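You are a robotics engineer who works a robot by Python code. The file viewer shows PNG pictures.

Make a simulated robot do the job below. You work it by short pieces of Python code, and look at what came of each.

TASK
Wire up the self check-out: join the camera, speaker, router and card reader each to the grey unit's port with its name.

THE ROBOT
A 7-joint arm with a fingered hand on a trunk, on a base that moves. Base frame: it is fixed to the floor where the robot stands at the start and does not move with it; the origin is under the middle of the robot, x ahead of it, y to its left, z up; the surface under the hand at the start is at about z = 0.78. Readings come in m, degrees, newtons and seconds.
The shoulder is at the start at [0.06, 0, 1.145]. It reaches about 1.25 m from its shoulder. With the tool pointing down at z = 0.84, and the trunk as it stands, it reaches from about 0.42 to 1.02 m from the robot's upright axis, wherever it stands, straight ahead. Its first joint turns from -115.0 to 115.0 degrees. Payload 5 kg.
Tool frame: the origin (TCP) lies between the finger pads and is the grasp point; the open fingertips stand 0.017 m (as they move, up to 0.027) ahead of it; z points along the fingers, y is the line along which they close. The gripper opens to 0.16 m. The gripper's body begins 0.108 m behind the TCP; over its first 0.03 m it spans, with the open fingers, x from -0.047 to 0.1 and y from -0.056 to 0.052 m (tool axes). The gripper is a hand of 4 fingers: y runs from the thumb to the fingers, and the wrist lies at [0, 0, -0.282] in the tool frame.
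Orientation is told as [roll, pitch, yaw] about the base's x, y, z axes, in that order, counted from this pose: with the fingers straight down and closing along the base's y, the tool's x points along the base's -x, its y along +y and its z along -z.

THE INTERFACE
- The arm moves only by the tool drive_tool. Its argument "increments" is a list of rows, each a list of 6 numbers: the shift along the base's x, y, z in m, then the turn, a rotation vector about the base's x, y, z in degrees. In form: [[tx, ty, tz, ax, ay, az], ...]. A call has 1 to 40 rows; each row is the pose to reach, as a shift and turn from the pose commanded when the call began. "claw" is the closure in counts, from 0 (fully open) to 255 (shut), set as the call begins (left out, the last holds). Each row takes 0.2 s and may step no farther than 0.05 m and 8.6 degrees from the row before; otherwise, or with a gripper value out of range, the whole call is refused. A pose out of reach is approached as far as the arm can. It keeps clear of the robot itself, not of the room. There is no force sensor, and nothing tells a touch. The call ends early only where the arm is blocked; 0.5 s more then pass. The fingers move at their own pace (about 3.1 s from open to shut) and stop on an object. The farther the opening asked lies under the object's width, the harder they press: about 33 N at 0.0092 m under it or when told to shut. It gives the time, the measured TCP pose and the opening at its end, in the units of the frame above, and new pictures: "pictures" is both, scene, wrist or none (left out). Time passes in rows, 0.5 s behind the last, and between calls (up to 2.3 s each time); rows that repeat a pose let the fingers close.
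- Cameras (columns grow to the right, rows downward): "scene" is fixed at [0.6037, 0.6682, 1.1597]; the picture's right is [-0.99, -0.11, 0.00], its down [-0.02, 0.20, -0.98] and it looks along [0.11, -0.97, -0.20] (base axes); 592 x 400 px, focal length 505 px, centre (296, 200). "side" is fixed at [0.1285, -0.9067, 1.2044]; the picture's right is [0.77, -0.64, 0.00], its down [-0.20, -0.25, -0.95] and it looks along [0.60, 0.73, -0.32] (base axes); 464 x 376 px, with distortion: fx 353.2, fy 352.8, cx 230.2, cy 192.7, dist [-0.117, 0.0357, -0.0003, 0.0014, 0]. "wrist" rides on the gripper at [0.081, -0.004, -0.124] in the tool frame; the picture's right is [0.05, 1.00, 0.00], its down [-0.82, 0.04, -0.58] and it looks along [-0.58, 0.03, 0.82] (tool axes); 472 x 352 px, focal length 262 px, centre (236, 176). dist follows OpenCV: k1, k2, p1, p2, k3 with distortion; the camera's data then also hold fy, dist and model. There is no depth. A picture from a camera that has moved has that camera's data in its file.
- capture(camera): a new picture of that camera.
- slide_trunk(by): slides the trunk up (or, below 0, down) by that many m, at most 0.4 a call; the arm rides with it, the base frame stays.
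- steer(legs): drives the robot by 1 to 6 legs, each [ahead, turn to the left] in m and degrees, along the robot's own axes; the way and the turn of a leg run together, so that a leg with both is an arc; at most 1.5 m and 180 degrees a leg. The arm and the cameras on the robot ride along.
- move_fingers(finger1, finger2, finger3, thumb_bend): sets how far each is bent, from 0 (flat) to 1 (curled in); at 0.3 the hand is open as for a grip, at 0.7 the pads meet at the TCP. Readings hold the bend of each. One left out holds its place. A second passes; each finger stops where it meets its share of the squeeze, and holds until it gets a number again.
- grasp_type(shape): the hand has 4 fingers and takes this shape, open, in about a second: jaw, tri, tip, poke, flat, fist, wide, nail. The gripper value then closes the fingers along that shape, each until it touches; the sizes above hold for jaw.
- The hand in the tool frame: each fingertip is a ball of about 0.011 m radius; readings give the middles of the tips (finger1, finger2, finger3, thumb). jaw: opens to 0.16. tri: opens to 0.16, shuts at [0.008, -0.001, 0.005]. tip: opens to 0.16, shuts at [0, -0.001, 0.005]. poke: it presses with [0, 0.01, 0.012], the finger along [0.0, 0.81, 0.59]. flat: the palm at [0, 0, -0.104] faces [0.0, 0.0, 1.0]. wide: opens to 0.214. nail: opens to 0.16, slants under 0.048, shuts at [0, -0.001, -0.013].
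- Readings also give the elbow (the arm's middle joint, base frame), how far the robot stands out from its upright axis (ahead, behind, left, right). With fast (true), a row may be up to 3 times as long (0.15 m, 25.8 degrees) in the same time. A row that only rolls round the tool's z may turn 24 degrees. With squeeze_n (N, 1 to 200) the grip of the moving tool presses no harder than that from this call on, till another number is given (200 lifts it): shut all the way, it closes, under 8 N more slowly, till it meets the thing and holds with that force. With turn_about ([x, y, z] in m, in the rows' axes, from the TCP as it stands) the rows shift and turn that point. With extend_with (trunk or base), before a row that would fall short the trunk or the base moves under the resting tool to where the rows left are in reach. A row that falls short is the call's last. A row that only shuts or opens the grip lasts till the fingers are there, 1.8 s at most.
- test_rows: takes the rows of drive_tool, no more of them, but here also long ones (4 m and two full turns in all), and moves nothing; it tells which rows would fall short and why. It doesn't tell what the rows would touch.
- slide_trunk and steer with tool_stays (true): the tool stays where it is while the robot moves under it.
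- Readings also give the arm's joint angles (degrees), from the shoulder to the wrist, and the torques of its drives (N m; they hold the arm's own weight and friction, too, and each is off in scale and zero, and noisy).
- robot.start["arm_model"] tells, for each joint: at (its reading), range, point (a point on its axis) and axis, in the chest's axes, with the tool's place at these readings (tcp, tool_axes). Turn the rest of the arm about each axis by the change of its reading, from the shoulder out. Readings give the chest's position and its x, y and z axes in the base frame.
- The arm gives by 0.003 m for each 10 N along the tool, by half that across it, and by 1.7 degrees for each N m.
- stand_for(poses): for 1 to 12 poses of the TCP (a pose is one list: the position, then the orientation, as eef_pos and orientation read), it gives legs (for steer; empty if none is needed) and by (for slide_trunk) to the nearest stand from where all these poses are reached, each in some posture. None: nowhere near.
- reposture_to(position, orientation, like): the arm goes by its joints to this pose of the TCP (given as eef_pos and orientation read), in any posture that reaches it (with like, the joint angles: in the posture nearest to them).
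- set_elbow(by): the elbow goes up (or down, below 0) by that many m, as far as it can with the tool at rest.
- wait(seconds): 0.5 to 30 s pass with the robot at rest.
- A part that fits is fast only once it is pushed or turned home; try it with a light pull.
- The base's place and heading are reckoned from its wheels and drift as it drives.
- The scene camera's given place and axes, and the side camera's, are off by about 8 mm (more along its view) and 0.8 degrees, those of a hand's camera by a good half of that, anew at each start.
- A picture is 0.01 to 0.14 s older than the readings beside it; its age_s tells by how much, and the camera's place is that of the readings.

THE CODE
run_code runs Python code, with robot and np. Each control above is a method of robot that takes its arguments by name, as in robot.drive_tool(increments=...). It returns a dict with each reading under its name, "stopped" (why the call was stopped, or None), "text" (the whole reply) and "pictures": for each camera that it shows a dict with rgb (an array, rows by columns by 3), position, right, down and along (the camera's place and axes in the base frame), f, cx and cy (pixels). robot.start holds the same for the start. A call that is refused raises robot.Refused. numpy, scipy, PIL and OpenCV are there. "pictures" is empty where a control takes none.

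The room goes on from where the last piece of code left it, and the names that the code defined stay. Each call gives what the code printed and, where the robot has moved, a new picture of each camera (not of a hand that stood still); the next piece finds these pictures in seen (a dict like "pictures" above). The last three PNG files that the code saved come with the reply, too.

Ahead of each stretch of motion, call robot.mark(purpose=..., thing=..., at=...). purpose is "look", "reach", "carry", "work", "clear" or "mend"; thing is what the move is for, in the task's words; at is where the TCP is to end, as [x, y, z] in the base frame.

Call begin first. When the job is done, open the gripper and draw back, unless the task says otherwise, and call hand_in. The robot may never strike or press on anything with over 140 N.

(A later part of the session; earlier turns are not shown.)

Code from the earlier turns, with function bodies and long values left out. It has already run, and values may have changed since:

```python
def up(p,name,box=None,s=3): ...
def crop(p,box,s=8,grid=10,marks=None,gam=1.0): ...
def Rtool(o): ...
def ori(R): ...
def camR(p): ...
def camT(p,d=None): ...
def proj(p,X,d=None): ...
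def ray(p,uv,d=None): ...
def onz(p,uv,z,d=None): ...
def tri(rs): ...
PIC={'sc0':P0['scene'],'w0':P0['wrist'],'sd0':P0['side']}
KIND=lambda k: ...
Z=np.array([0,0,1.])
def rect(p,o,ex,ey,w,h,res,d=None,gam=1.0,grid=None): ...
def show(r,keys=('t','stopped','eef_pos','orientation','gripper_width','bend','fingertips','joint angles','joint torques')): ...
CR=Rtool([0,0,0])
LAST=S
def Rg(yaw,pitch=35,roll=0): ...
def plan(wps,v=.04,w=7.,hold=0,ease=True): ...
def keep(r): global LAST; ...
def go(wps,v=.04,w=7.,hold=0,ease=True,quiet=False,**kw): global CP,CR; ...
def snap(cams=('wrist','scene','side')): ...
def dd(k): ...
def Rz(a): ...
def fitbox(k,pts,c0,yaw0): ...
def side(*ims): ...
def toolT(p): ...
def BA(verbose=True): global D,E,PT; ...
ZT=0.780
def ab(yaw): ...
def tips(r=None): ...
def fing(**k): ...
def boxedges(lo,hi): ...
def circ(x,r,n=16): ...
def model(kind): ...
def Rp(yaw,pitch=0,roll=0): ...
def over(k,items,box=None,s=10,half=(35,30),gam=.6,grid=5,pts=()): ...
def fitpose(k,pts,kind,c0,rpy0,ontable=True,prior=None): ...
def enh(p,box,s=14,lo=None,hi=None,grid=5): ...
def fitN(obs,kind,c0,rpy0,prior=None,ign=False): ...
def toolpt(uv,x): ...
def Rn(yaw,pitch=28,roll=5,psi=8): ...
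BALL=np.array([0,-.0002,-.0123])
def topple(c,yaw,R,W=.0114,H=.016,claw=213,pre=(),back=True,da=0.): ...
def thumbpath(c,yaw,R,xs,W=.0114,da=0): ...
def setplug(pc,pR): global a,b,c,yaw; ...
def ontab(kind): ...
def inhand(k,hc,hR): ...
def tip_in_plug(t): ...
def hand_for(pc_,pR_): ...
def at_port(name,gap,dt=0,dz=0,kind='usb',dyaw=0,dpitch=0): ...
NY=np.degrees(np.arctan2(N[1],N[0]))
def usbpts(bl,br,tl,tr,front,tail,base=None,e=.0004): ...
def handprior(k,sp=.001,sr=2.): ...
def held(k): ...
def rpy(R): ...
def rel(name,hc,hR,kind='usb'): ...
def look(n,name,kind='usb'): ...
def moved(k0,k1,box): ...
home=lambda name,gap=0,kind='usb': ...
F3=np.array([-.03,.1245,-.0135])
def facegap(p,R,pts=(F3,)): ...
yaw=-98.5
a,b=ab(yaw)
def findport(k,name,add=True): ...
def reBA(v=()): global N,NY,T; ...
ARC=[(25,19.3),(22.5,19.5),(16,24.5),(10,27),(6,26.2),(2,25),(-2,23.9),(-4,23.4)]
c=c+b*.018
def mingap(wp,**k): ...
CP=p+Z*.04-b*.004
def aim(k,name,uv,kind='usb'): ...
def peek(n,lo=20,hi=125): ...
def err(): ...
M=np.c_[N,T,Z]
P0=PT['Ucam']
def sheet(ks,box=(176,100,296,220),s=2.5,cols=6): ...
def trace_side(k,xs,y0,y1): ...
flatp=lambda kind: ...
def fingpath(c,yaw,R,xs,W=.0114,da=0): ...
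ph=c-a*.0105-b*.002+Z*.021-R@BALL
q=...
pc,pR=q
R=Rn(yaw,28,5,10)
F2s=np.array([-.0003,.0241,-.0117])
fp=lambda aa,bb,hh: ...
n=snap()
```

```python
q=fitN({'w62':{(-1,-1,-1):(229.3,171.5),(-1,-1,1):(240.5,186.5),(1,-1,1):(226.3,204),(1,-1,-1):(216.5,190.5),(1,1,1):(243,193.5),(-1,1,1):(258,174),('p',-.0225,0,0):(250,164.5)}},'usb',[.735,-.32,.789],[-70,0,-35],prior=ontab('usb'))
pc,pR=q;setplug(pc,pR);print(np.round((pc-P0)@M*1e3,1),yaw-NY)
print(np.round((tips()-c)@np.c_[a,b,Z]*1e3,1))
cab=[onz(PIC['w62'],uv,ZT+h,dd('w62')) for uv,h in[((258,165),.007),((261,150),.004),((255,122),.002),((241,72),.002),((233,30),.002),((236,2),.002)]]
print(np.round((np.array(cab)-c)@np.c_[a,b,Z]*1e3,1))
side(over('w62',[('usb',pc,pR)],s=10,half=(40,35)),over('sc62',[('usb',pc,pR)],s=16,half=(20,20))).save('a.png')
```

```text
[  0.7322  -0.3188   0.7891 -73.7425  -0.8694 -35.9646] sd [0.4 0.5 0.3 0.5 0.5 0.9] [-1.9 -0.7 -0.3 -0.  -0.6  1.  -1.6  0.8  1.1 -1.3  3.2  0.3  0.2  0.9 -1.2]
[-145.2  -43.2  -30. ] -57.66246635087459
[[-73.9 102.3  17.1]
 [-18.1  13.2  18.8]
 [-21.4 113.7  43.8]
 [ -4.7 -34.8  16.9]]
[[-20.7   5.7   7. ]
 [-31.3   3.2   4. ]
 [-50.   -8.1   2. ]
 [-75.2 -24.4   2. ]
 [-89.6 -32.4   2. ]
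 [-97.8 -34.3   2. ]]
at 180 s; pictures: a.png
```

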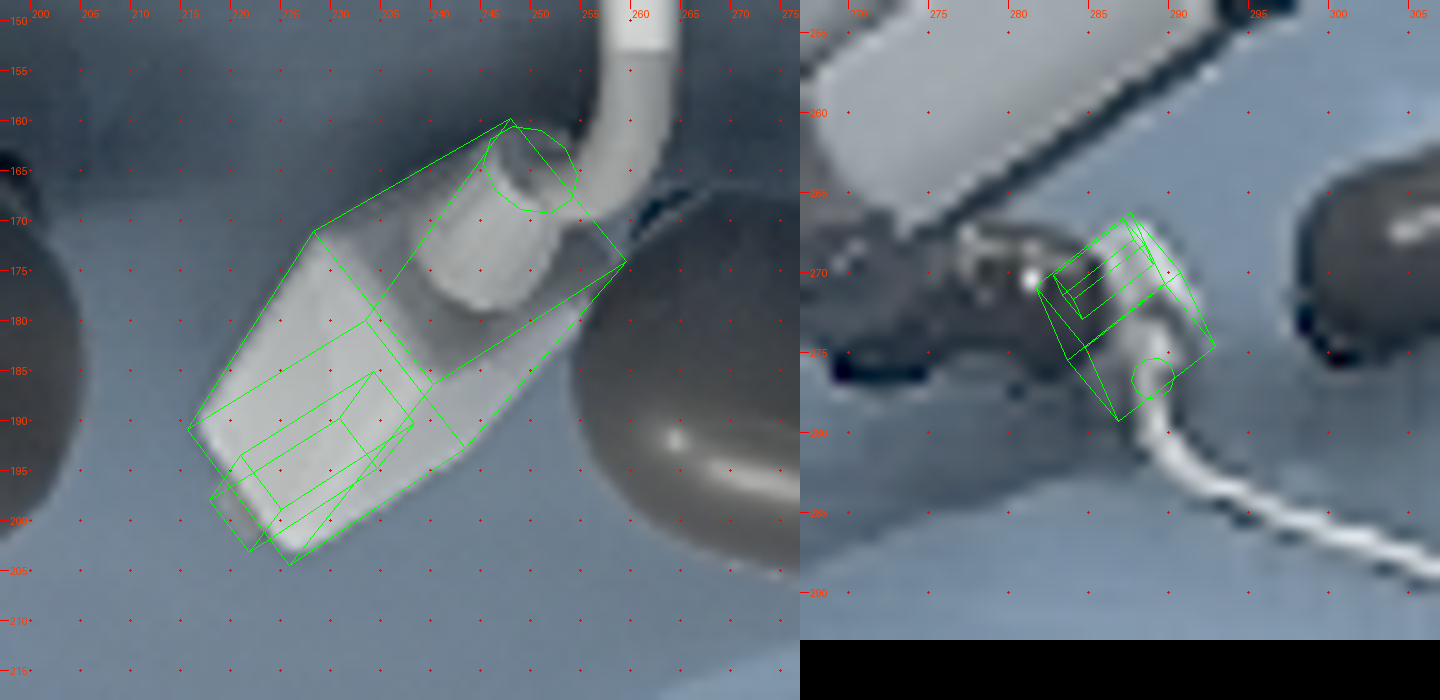

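```python
R=Rn(yaw,20,8,40)
c_on=c+b*(.0032+.0056)      # where it will stand on edge
wp=thumbpath(c_on,yaw,R,[(40,32),(38,17),(34,16.3),(29.5,18.3),(24,19.5)],da=-.001)
end=thumbpath(c_on,yaw,R,[ARC[-1]])[0]
print(facegap(*end,(F3,[.03,.1255,-.0155])),facegap(*wp[0],(F3,)))
robot.mark(purpose='mend',thing='white camera cable plug',at=end[0].tolist())
up1=(CP+Z*.02+b*.004,CR)
print(mingap([up1]+wp))
r=go([up1],v=.012,ease=False,quiet=True,claw=200)
r=go([(wp[0][0]+Z*.012,R)],v=.012,claw=92,hold=3,quiet=True)
print(LAST['fingertips'])
r=go(wp[1:],v=[.008,.003,.003,.003])
n=snap()
side(crop(PIC['w%d'%n],(110,110,220,200),9,5,gam=.6),crop(PIC['sc%d'%n],(255,255,305,295),16,5,gam=.6)).save('a.png')
```

```text
[0.053, 0.106] [0.091]
0.055
[[0.0299, 0.1246, -0.0147], [0.0003, 0.0615, 0.0061], [-0.03, 0.1228, -0.0135], [0.0, -0.063, 0.0041]]
{'t': 184.8, 'stopped': None, 'eef_pos': [0.7564, -0.2679, 0.8126], 'orientation': [8.5, -19.7, -36.7], 'gripper_width': 0.0998, 'bend': [0.01, 0.45, 0.02, 0.45], 'fingertips': [[0.0299, 0.1246, -0.0147], [0.0003, 0.0615, 0.0061], [-0.03, 0.1228, -0.0135], [0.0, -0.063, 0.0041]], 'joint angles': [31.0, 46.6, 11.2, 105.9, -28.6, 7.8, -51.9], 'joint torques': [0.99, -42.47, -1.93, -12.28, -0.01, -1.11, -0.41]}
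rows 10 err mm [-0.1 -0.4  0.4] deg [ 0.05  0.08 -0.06]
snap 63
at 185 s; pictures: scene, wrist, side, a.png
```

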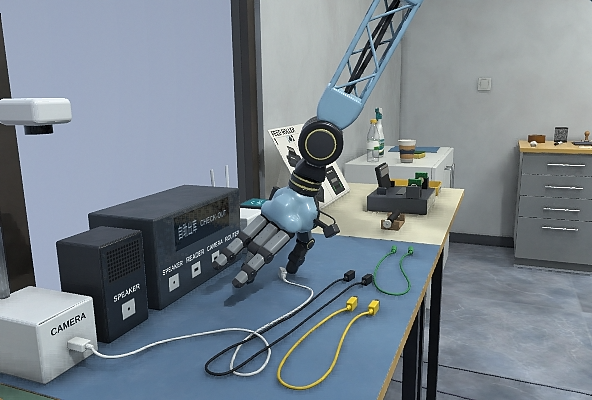

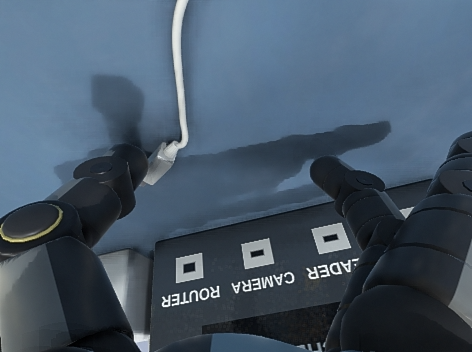

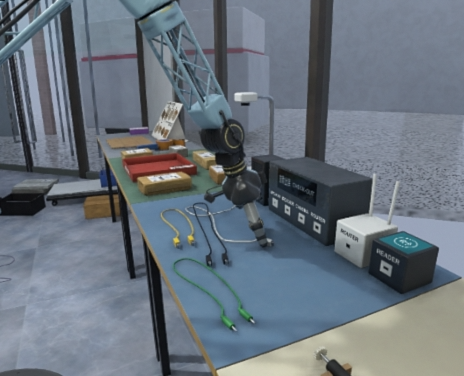

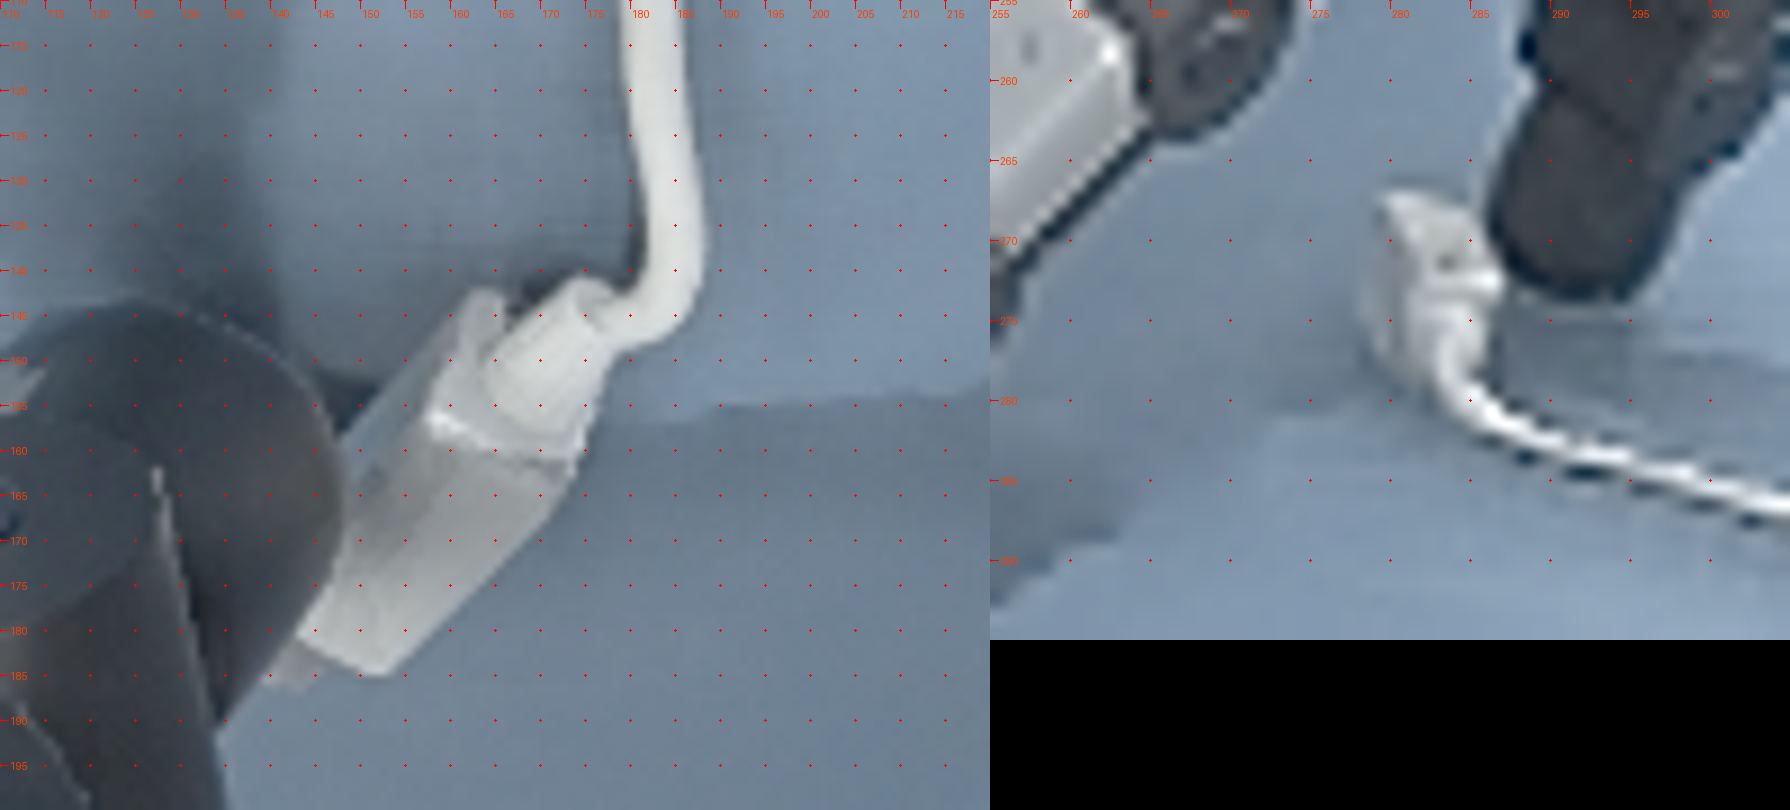

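```python
q=fitN({'w63':{(-1,-1,1):(162.5,141.5),(-1,1,1):(156.8,157),(-1,1,-1):(174,162.5),(1,1,1):(142.3,180.5),(1,1,-1):(152.8,185.5),('p',-.0225,0,0):(176,144.5)}},'usb',[.742,-.315,.788],[-65,0,90],prior=flatp('usb'))
pc,pR=q;setplug(pc,pR);print(np.round((pc-P0)@M*1e3,1),yaw-NY)
print(np.round((tips()[3]-c)@np.c_[a,b,Z]*1e3,1))
wp=thumbpath(c,yaw,R,ARC[1:],da=-.001)
print(facegap(*wp[-1],(F3,)))
r=go(wp,v=[.003]+[.0035]*6)
n=snap()
side(over('w63',[('usb',pc,pR)],s=8,half=(35,35)),crop(PIC['w%d'%n],(110,110,220,200),7,5,gam=.6),crop(PIC['sc%d'%n],(255,255,295,295),14,5,gam=.6)).save('a.png')
```

```text
[  0.7417  -0.3146   0.7885 -71.5182  -1.2247  94.0451] sd [0.3 0.3 0.3 0.6 0.6 0.9] [-2.8 -3.2  3.8  1.6  1.5  4.1 -5.  -1.   4.7 -0.1 -2.2 -1.  -0.7  1.1 -3.5]
[-137.1  -36.6  -30.6] -55.438180811876244
[ -0.7 -19.4  20. ]
[0.053]
{'t': 187.4, 'stopped': None, 'eef_pos': [0.7847, -0.2578, 0.8188], 'orientation': [8.2, -19.8, -36.8], 'gripper_width': 0.1011, 'bend': [0.01, 0.45, 0.02, 0.44], 'fingertips': [[0.0299, 0.1246, -0.0147], [0.0003, 0.0615, 0.0061], [-0.03, 0.1228, -0.0135], [-0.0004, -0.0653, 0.0042]], 'joint angles': [28.9, 47.5, 11.1, 102.4, -28.0, 10.6, -50.9], 'joint torques': [-0.21, -41.42, -2.83, -11.61, 0.17, -1.43, -0.36]}
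rows 11 err mm [ 0.3 -0.2  2.7] deg [-0.23  0.17 -0.26]
snap 64
at 187 s; pictures: scene, wrist, side, a.png
```

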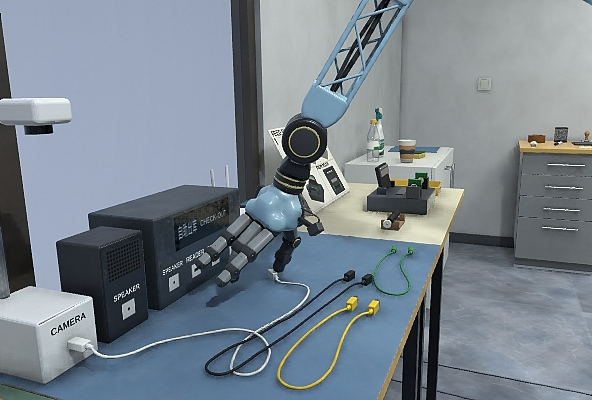

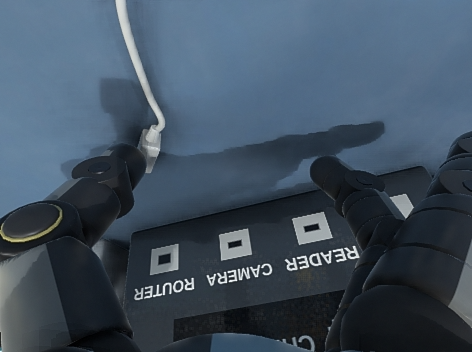

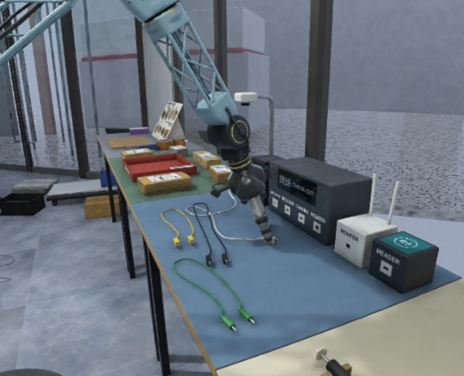

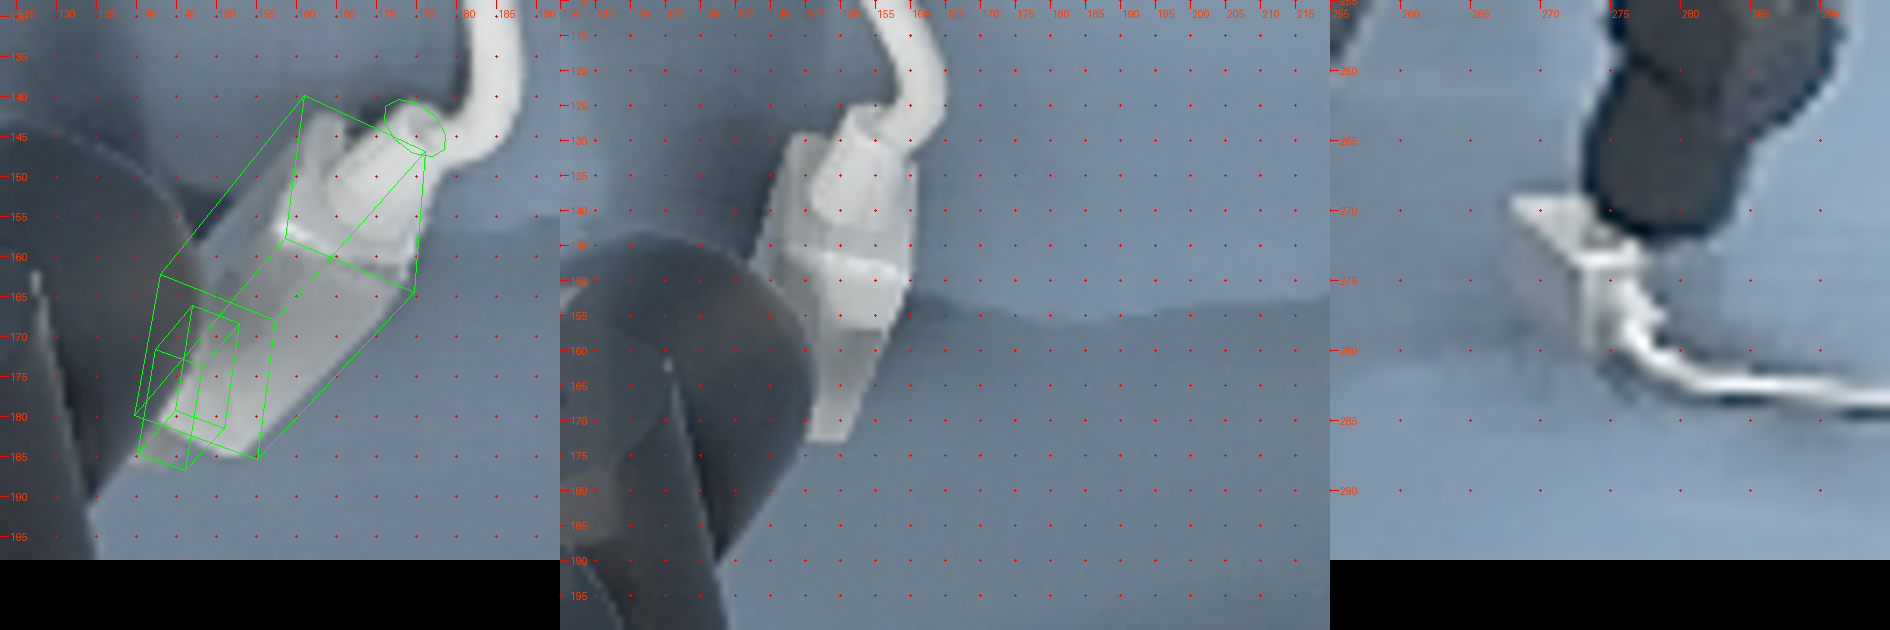

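```python
crop(PIC['w64'],(125,115,180,185),14,5,gam=.8).save('a.png')
q=fitN({'w64':{(-1,-1,1):(142.6,128.8),(-1,1,1):(141.3,145.3),(-1,1,-1):(160.3,149),(-1,-1,-1):(161.3,132.5),(1,1,-1):(150.8,173),('p',-.0225,0,0):(156,128)}},'usb',[.765,-.305,.788],[-50,0,90],prior=flatp('usb'))
pc,pR=q;setplug(pc,pR);print(np.round((pc-P0)@M*1e3,1),yaw-NY)
print(np.round((tips()[3]-c)@np.c_[a,b,Z]*1e3,1))
side(over('w64',[('usb',pc,pR)],s=10,half=(35,35)),over('sc64',[('usb',pc,pR)],s=16,half=(20,20))).save('b.png')
```

```text
[  0.7619  -0.3085   0.7882 -58.1041  -1.1547  89.5246] sd [0.3 0.3 0.3 0.7 0.7 0.8] [ 2.1 -2.6  1.   0.6 -0.3  0.9 -0.7 -1.7 -0.3  1.6 -1.9  1.3 -0.2  1.   0.4]
[-119.5  -25.1  -30.9] -42.02412334367052
[ -3.1 -11.7  26.3]
at 187 s; pictures: a.png, b.png
```

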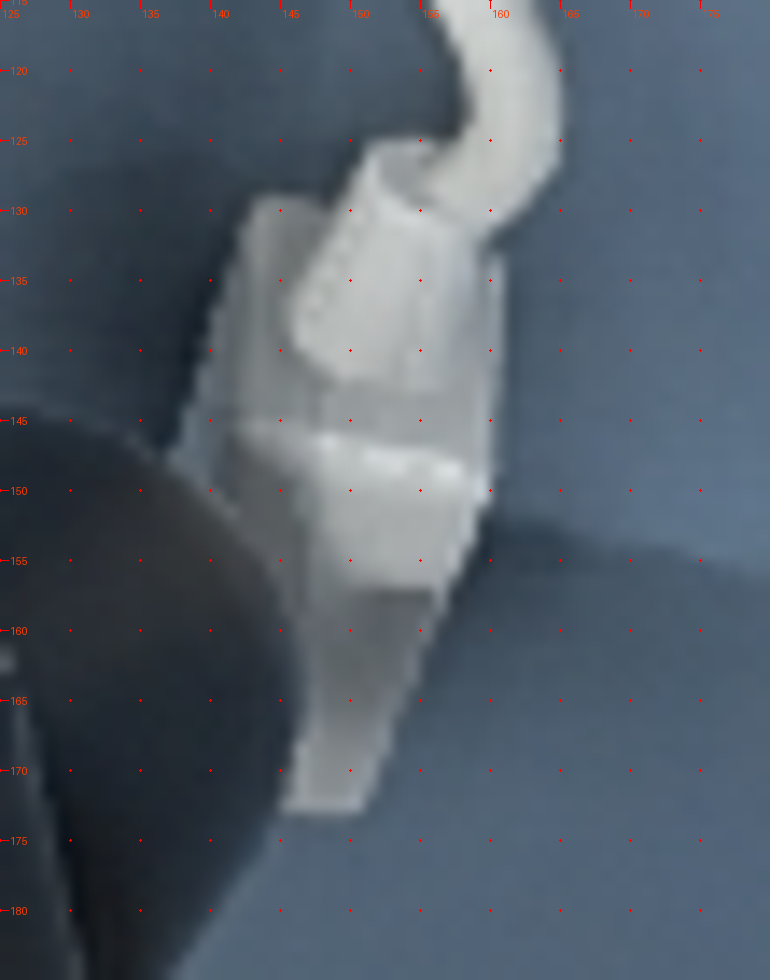

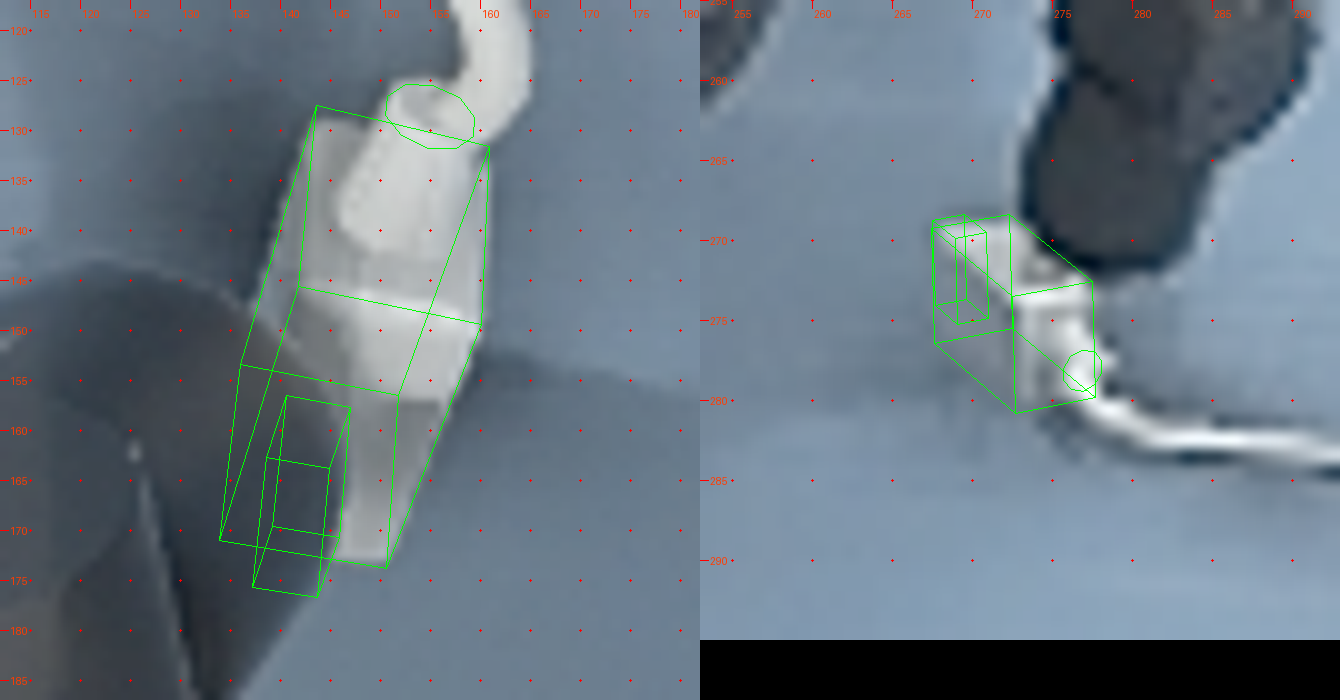

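```python
F1=np.array([.0299,.1246,-.0147])
def toppath(c,yaw,R,W=.0112,H=.016,X0=.0035,press=.0015,da=0,tip=F1,r=.011,ths=(0,20,40,55,70,82)):
    a,b=ab(yaw);o=[];te=(W-X0)/r
    for th in np.radians(ths):
        t=min(th,te);X=X0+r*t
        x=X*np.cos(th)-H*np.sin(th)-r*np.sin(t);h=X*np.sin(th)+H*np.cos(th)+r*np.cos(t)
        o.append((c+a*da+b*(W/2-x)+Z*(h-press)-R@tip,R))
    return o
R=Rn(yaw,28,0,9)
wp=toppath(c,yaw,R,da=-.001)
print([np.round((w[0]+R@F1-c)@np.c_[a,b,Z]*1e3,1) for w in wp],facegap(*wp[-1],(F3,)))
above=(wp[0][0]+Z*.010,R)
robot.mark(purpose='mend',thing='white camera cable plug',at=wp[-1][0].tolist())
r=go([(CP+Z*.02,CR),((CP+above[0])/2+Z*.022,R),above],v=[.012,.03,.025],claw=212)
print(np.round((tips()-c)@np.c_[a,b,Z]*1e3,1))
n=snap()
side(over('sc%d'%n,[('usb',pc,pR)],s=14,half=(25,25),pts=[tips()[0]]),over('w%d'%n,[('usb',pc,pR)],box=(372,60,472,160),s=7)).save('a.png')
```

```text
[array([-1. ,  2.1, 25.5]), array([-1. ,  7.9, 26.4]), array([-1. , 14.4, 26.4]), array([-1. , 19.4, 25.3]), array([-1. , 23.9, 22.9]), array([-1. , 27. , 20.2])] [0.057]
{'t': 190.0, 'stopped': None, 'eef_pos': [0.6925, -0.4126, 0.8166], 'orientation': [-0.2, -28.0, -48.7], 'gripper_width': 0.0281, 'bend': [0.01, 0.68, 0.02, 0.54], 'fingertips': [[0.0299, 0.1246, -0.0147], [0.0004, 0.0246, -0.0119], [-0.03, 0.1228, -0.0135], [0.0004, -0.0258, -0.0141]], 'joint angles': [18.1, 47.1, -15.1, 108.3, -38.8, -0.5, -28.3], 'joint torques': [1.26, -42.82, -11.08, -11.34, -0.01, -0.96, -0.4]}
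rows 10 err mm [1.7 0.7 0. ] deg [-0.12  0.13  0.31]
[[  -1.3    3.6   35.2]
 [  41.9  -90.6   46.8]
 [  51.7   10.6   62.2]
 [  49.  -140.5   48.9]]
snap 65
at 190 s; pictures: scene, wrist, side, a.png
```

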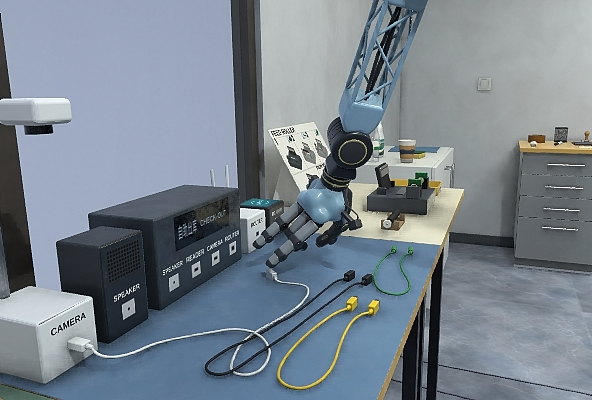

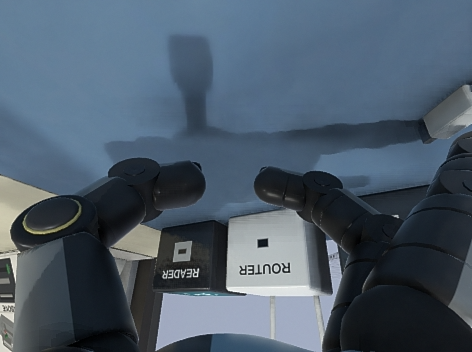

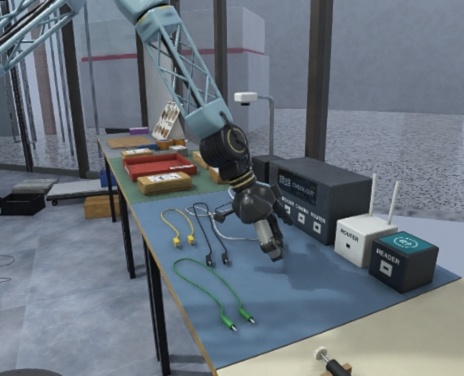

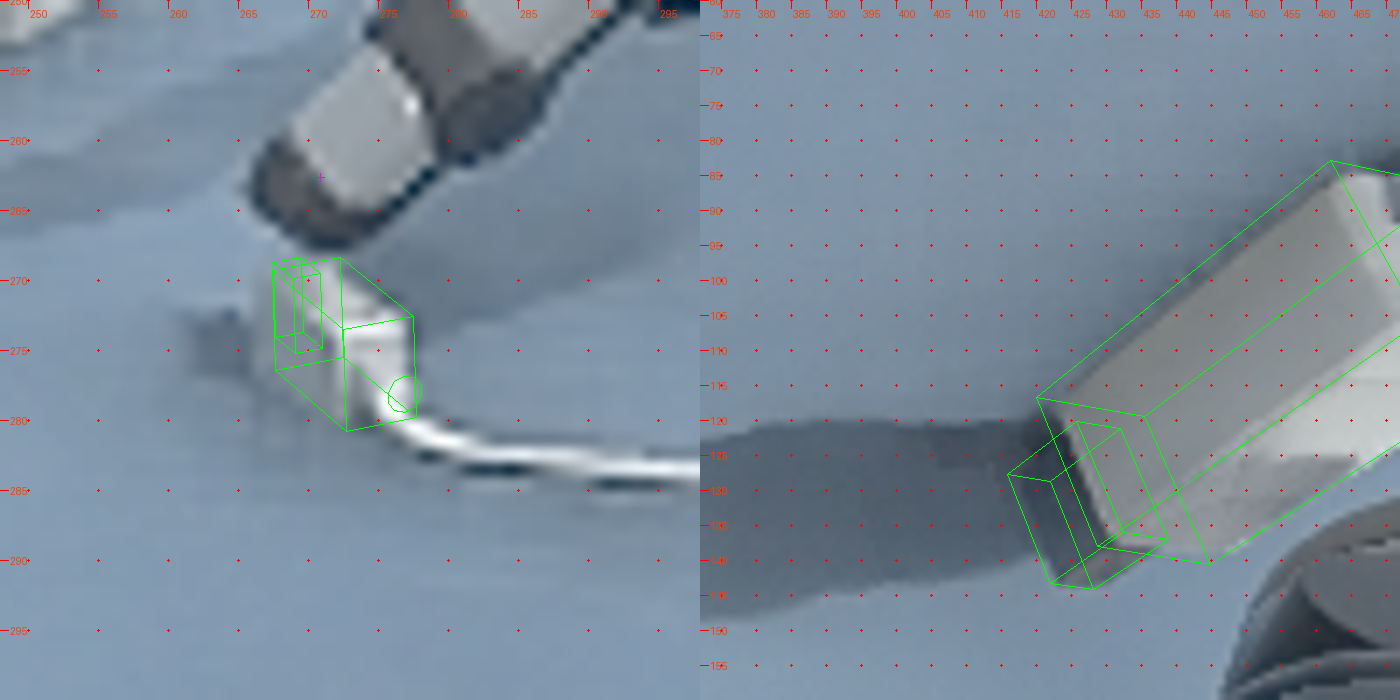

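```python
wp=toppath(c+b*.0003,yaw,R,da=-.001)
r=go([wp[0]],v=.004,ease=False,hold=1)
r=go(wp[1:],v=.0035)
n=snap()
side(over('sc%d'%n,[('usb',pc,pR)],s=14,half=(25,25),pts=[tips()[0]]),crop(PIC['w%d'%n],(372,60,472,160),7,10)).save('a.png')
```

```text
{'t': 191.3, 'stopped': None, 'eef_pos': [0.6917, -0.4125, 0.8061], 'orientation': [0.1, -27.8, -48.9], 'gripper_width': 0.0281, 'bend': [0.01, 0.68, 0.02, 0.54], 'fingertips': [[0.0299, 0.1246, -0.0147], [0.0004, 0.0246, -0.0119], [-0.03, 0.1228, -0.0135], [0.0004, -0.0258, -0.0141]], 'joint angles': [17.9, 48.1, -15.5, 108.0, -38.5, -1.4, -28.1], 'joint torques': [-0.09, -41.91, -9.99, -10.43, 0.06, -0.75, -0.58]}
rows 4 err mm [ 0.7  0.6 -0.5] deg [0.21 0.06 0.25]
{'t': 193.9, 'stopped': None, 'eef_pos': [0.713, -0.3997, 0.8031], 'orientation': [-0.1, -27.9, -48.8], 'gripper_width': 0.0262, 'bend': [0.03, 0.68, 0.02, 0.54], 'fingertips': [[0.0295, 0.1232, -0.0133], [0.0004, 0.0246, -0.0119], [-0.03, 0.1228, -0.0135], [0.0004, -0.0258, -0.0141]], 'joint angles': [16.1, 49.3, -15.3, 106.0, -37.5, 0.1, -27.2], 'joint torques': [0.99, -43.52, -9.71, -10.48, 0.14, -1.04, -0.41]}
rows 10 err mm [0.9 0.3 1.8] deg [0.02 0.13 0.26]
snap 66
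at 194 s; pictures: scene, wrist, side, a.png
```

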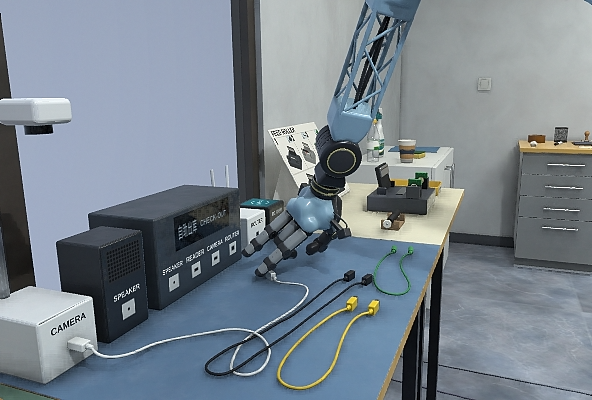

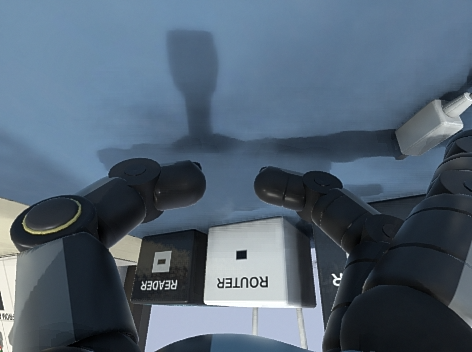

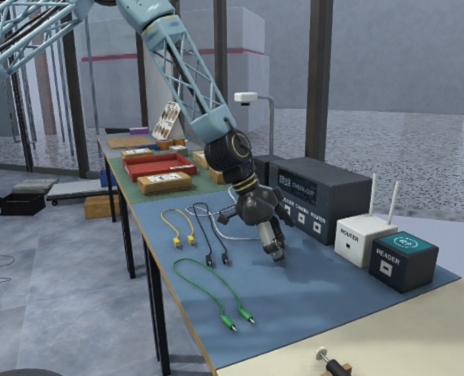

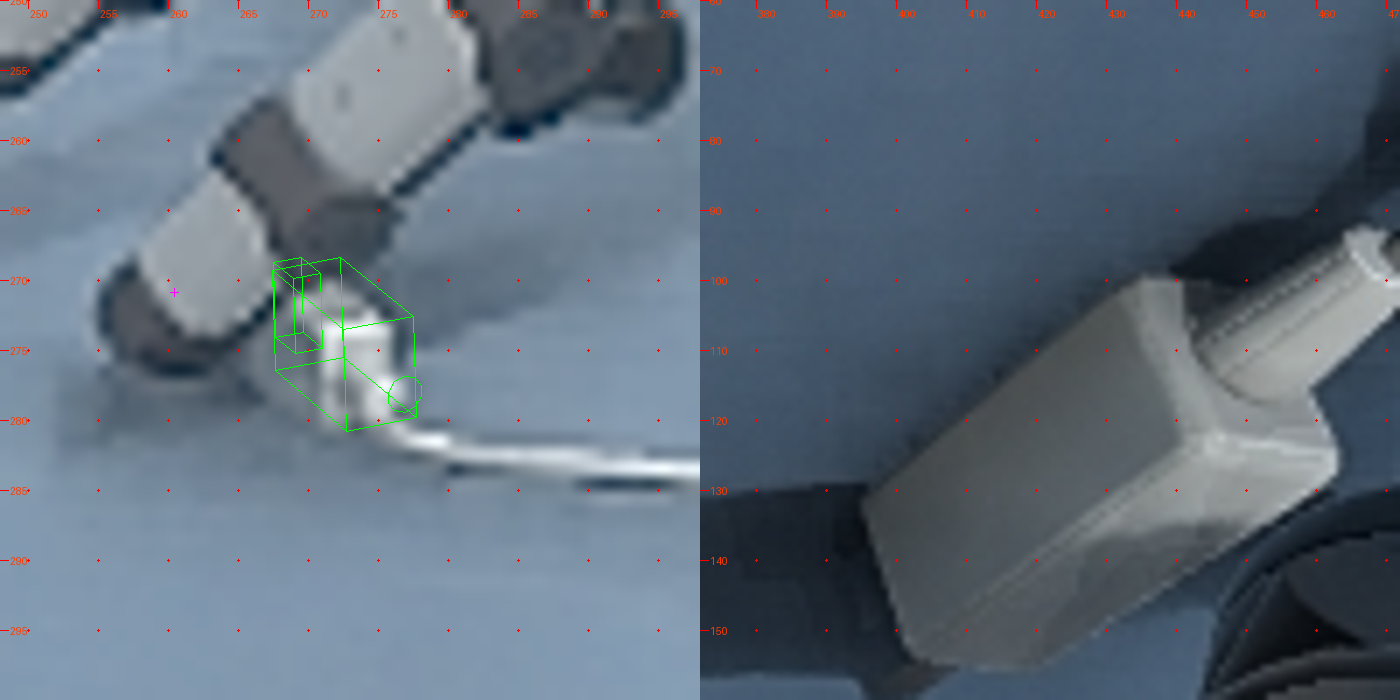

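```python
q=fitN({'w66':{(-1,-1,1):(434.3,98.7),(-1,1,1):(445,124),(-1,1,-1):(464.5,128),(1,-1,1):(394.3,132.5),(1,1,1):(401.3,155),(1,1,-1):(420.5,156)}},'usb',[.764,-.307,.788],[-56,0,90],prior=flatp('usb'))
pc,pR=q;setplug(pc,pR);print(np.round((pc-P0)@M*1e3,1),yaw-NY)
F1=np.array([.0298,.1236,-.0137])
wp=toppath(c,yaw,R,da=-.002,press=.0035,X0=.0045,tip=F1)
r=go([(CP+Z*.012,R),(wp[0][0]+Z*.007,R),wp[0]],v=[.008,.01,.004],hold=1)
print(np.round((tips()-c)@np.c_[a,b,Z]*1e3,1)[0])
n1=snap()
r=go(wp[1:3],v=.003)
print(np.round((tips()-c)@np.c_[a,b,Z]*1e3,1)[0])
n=snap()
side(over('sc%d'%n1,[('usb',pc,pR)],s=14,half=(18,18)),over('sc%d'%n,[('usb',pc,pR)],s=14,half=(18,18),pts=[tips()[0]]),crop(PIC['w%d'%n],(372,60,472,160),7,10)).save('a.png')
```

```text
[  0.768   -0.3074   0.7879 -56.7344  -0.2323  90.0319] sd [0.5 0.1 0.3 0.5 0.4 0.7] [-1.4 -0.1 -0.4  0.9  1.6 -0.6  0.6 -2.   1.3 -0.4 -1.7  2.3 -0.4  0.2 -0. ]
[-113.9  -22.4  -31.2] -40.654398861993855
{'t': 195.6, 'stopped': None, 'eef_pos': [0.6957, -0.4106, 0.8069], 'orientation': [0.1, -27.9, -49.1], 'gripper_width': 0.0262, 'bend': [0.0, 0.68, 0.02, 0.54], 'fingertips': [[0.0294, 0.1264, -0.0156], [0.0004, 0.0246, -0.0119], [-0.03, 0.1228, -0.0135], [0.0004, -0.0258, -0.0141]], 'joint angles': [17.6, 48.4, -15.4, 107.6, -38.2, -1.1, -28.0], 'joint torques': [-0.8, -42.48, -8.99, -9.0, -0.19, -0.88, -0.58]}
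rows 8 err mm [-0.1  0.2  1.5] deg [ 0.13 -0.    0.05]
[-3.3  3.8 27.1]
snap 67
{'t': 197.3, 'stopped': None, 'eef_pos': [0.7063, -0.4041, 0.8069], 'orientation': [0.1, -28.1, -48.8], 'gripper_width': 0.0262, 'bend': [0.02, 0.68, 0.02, 0.54], 'fingertips': [[0.0301, 0.123, -0.0131], [0.0004, 0.0246, -0.0119], [-0.03, 0.1228, -0.0135], [0.0004, -0.0258, -0.0141]], 'joint angles': [17.0, 48.5, -14.9, 106.7, -37.9, 0.0, -27.8], 'joint torques': [2.33, -40.97, -10.72, -9.84, -0.22, -0.56, -0.46]}
rows 6 err mm [ 0.  -0.1  0. ] deg [-0.02 -0.13  0.35]
[-2.5 12.7 24.5]
snap 68
at 198 s; pictures: scene, wrist, side, a.png
```

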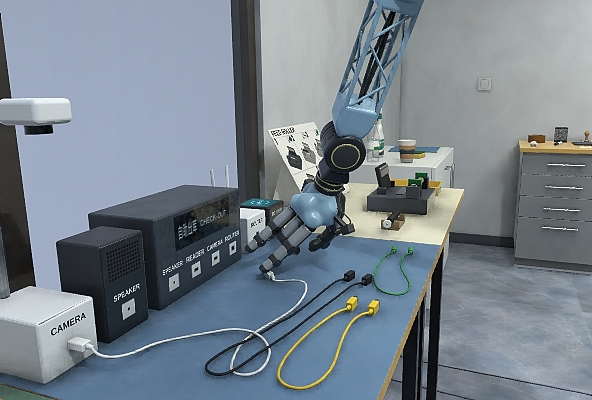

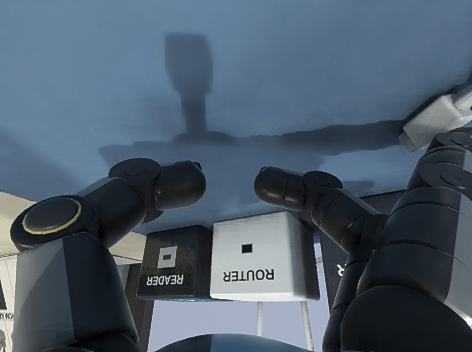

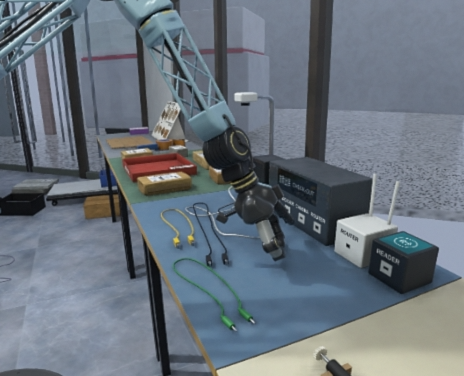

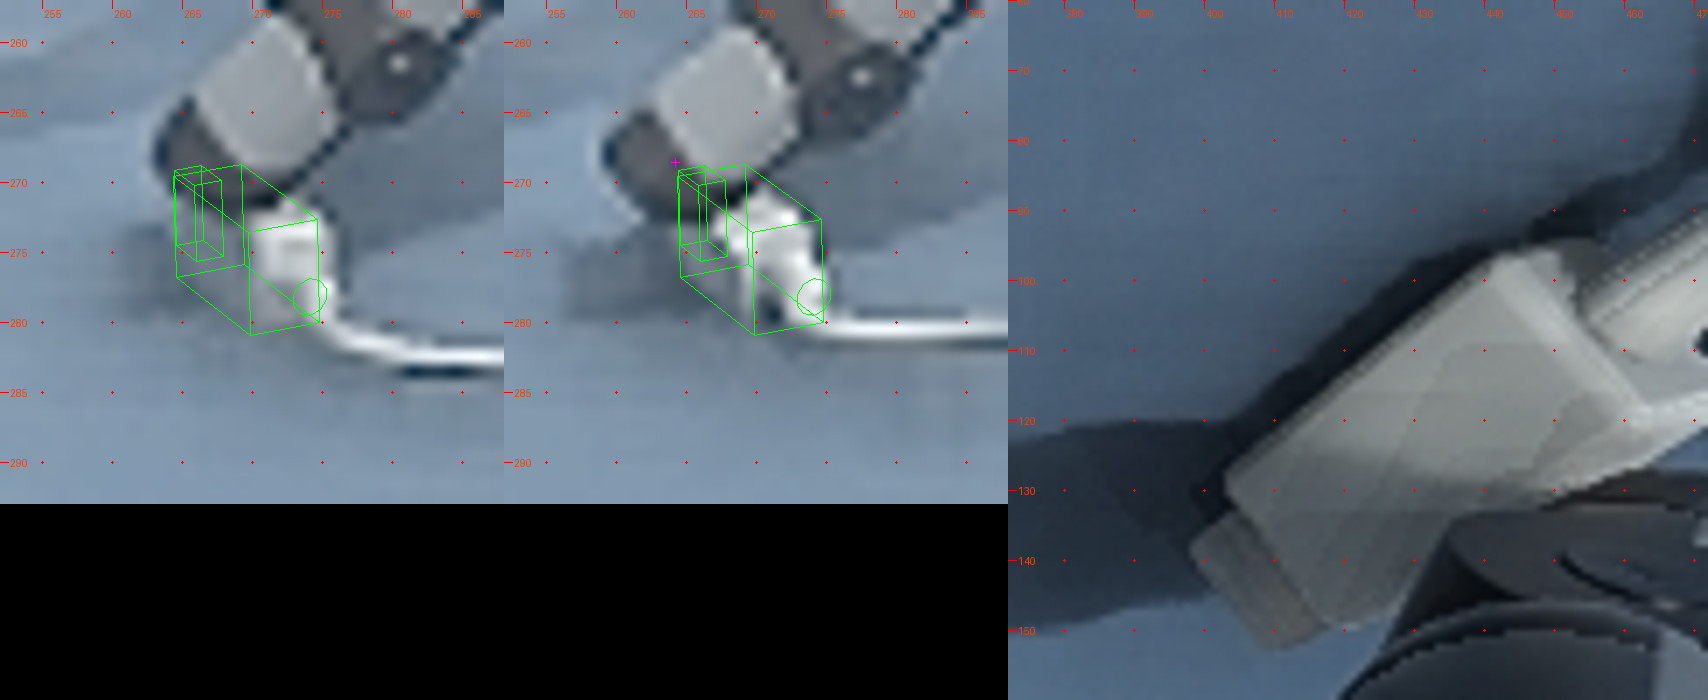

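```python
q=fitN({'w68':{(-1,-1,1):(443,94.5),(-1,1,1):(463,119.5),(1,-1,1):(402.3,129.7),(1,1,1):(418,151),('p',.021,-.006,.00225):(397.5,138),('p',.021,.006,.00225):(410,153.5)}},'usb',[.770,-.305,.789],[-56,0,70],prior=ontab('usb'))
print(np.round((q[0]-c)@np.c_[a,b,Z]*1e3,1),np.round((tips()[0]-q[0])@q[1]*1e3,1))
side(over('sc68',[('usb',)+q],s=14,half=(18,18),pts=[tips()[0]]),over('w68',[('usb',)+q],box=(372,60,472,160),s=7)).save('a.png')
```

```text
[  0.7695  -0.3059   0.7898 -58.5973  -1.8962  70.5644] sd [0.6 0.1 0.3 0.6 0.5 1.3] [-1.   0.8  1.1 -0.  -0.9 -2.2 -0.2 -0.4  1.7  0.3 -0.8  1.4 -0.1]
[-0.4  2.1  9.8] [-1.9 17.4 -5. ]
at 198 s; pictures: a.png
```

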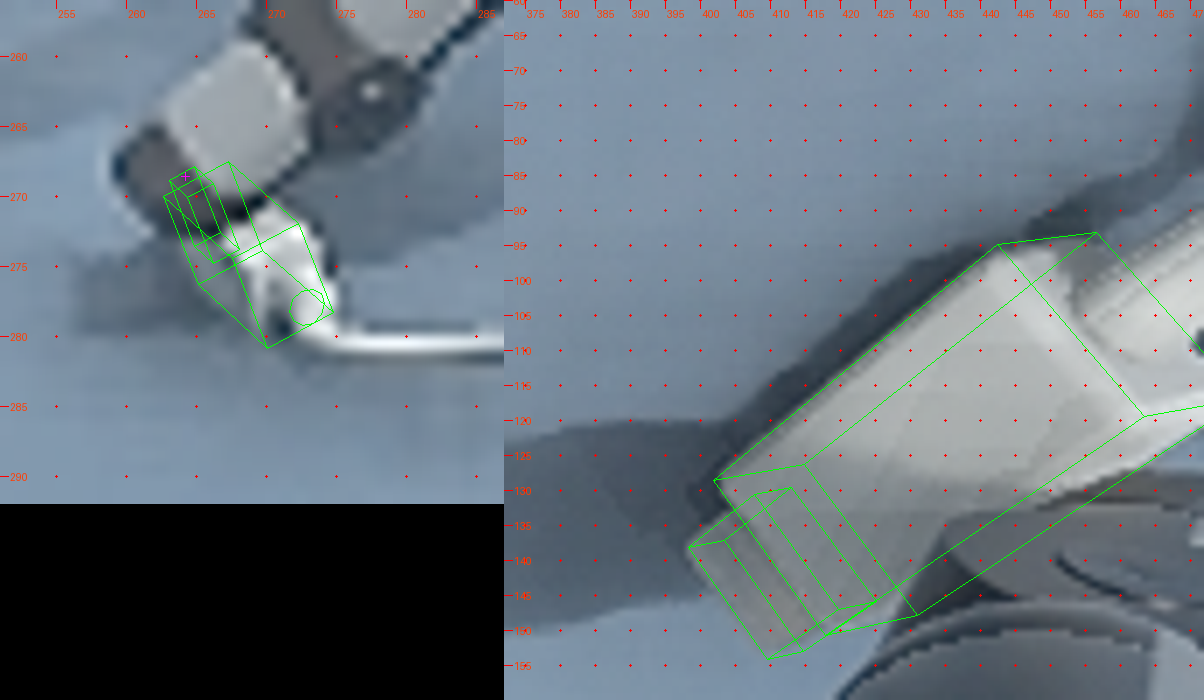

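```python
cc=c-b*.0015
wp=toppath(cc,yaw,R,da=-.002,press=.0035,X0=.0075,tip=F1,ths=(0,20,40,55,70,82))
print([np.round((w[0]+R@F1-c)@np.c_[a,b,Z]*1e3,1) for w in wp])
r=go([(CP+Z*.007-b*.004,R),(wp[0][0]+Z*.007,R),wp[0]],v=[.006,.008,.004],hold=1,quiet=True)
print(np.round((tips()-c)@np.c_[a,b,Z]*1e3,1)[0],LAST['fingertips'][0],err())
n1=snap()
r=go([(wp[0][0]+b*.009+Z*.0005,R)],v=.003,quiet=True)
print(np.round((tips()-c)@np.c_[a,b,Z]*1e3,1)[0],LAST['fingertips'][0],err())
n=snap()
side(over('sc%d'%n1,[('usb',pc,pR)],s=14,half=(18,18)),over('sc%d'%n,[('usb',pc,pR)],s=14,half=(18,18),pts=[tips()[0]]),crop(PIC['w%d'%n],(372,60,472,160),7,10)).save('a.png')
```

```text
[array([-2. , -3.4, 23.5]), array([-2. ,  2.7, 25.7]), array([-2. ,  9.4, 26.3]), array([-2. , 14.4, 25.2]), array([-2. , 18.9, 22.9]), array([-2. , 22. , 20.2])]
short by N,T,Z [-0.8  0.9 -0.7]
[-0.4 -4.  23.3] [0.0301, 0.123, -0.0131] None
snap 69
short by N,T,Z [-1.6  0.6 -1.4]
[-0.2  5.7 24.5] [0.0301, 0.123, -0.0131] None
snap 70
at 202 s; pictures: scene, wrist, side, a.png
```

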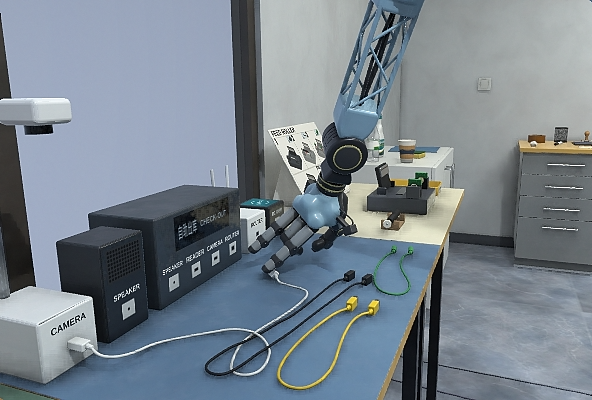

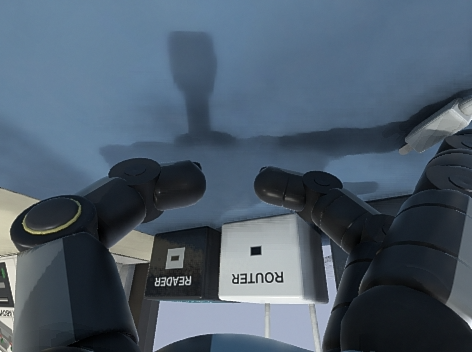

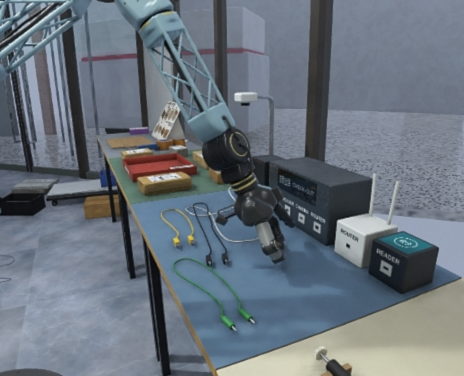

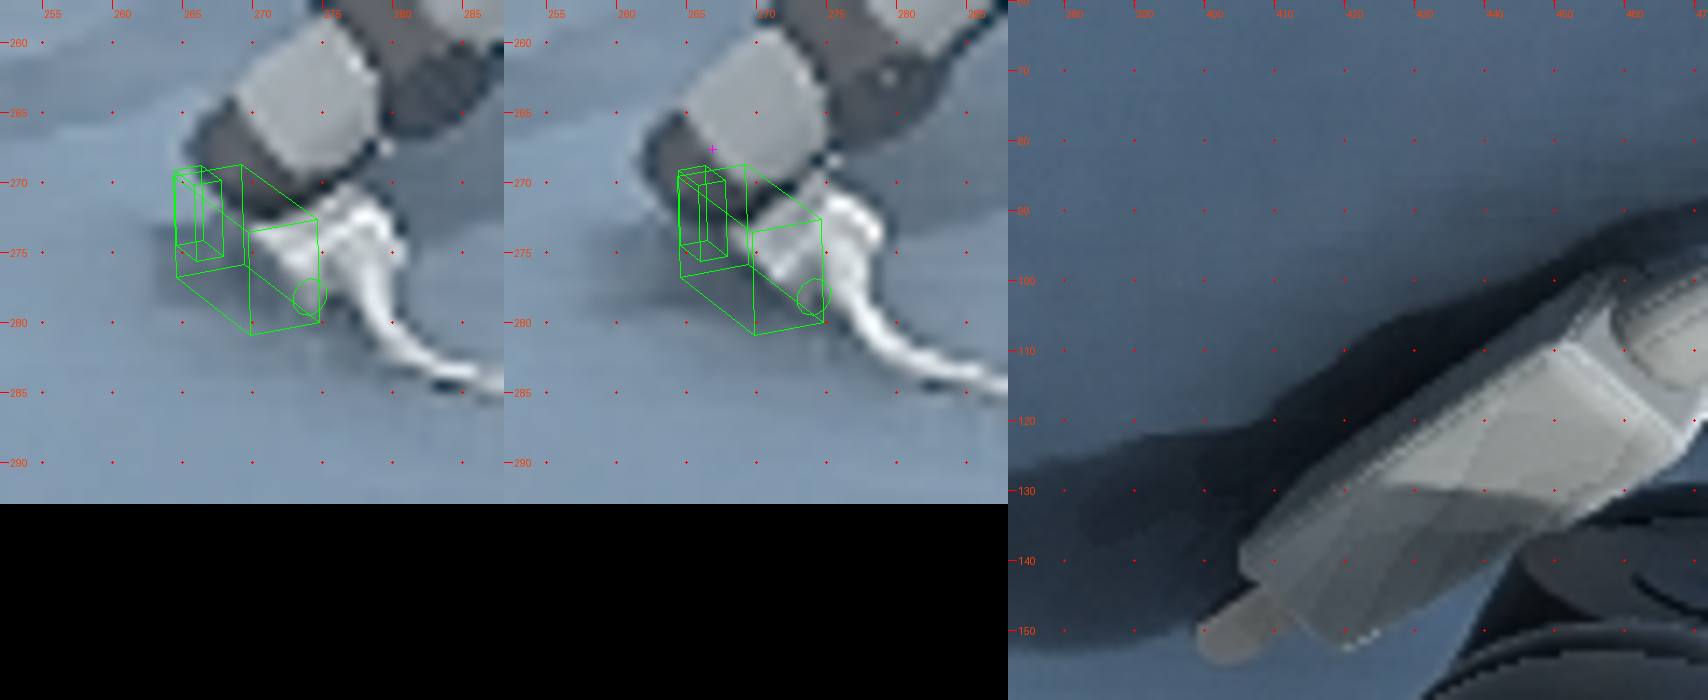

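```python
q=fitN({'w70':{(-1,-1,-1):(451,108.3),(-1,-1,1):(469.5,124.3),(1,-1,-1):(404.3,140.5),(1,-1,1):(420.5,154),(-1,1,-1):(458,99.5),('p',.021,-.006,0):(401,153)}},'usb',[.765,-.308,.791],[-56,0,-45])
print(np.round((q[0]-c)@np.c_[a,b,Z]*1e3,1),np.round((tips()[0]-q[0])@q[1]*1e3,1))
side(over('sc70',[('usb',)+q],s=16,half=(18,18),pts=[tips()[0]]),over('w70',[('usb',)+q],box=(372,60,472,160),s=7),crop(PIC['sc70'],(255,255,291,291),16,0)).save('a.png')
side(crop(PIC['w67'],(372,60,472,170),6,10),crop(PIC['w69'],(372,60,472,170),6,10),crop(PIC['w70'],(372,60,472,170),6,10)).save('b.png')
```

```text
[  0.769   -0.3153   0.7865 -66.8166  -4.1974 -43.1579] sd [1.1 0.1 0.6 0.8 0.6 1.1] [ 0.9 -0.1 -0.5 -0.1  0.7 -0.3 -2.4  0.9 -0.4 -0.7  1.8  0.3]
[ 7.1 -3.5  6.5] [-7.4 -7.1 18.9]
at 202 s; pictures: a.png, b.png
```

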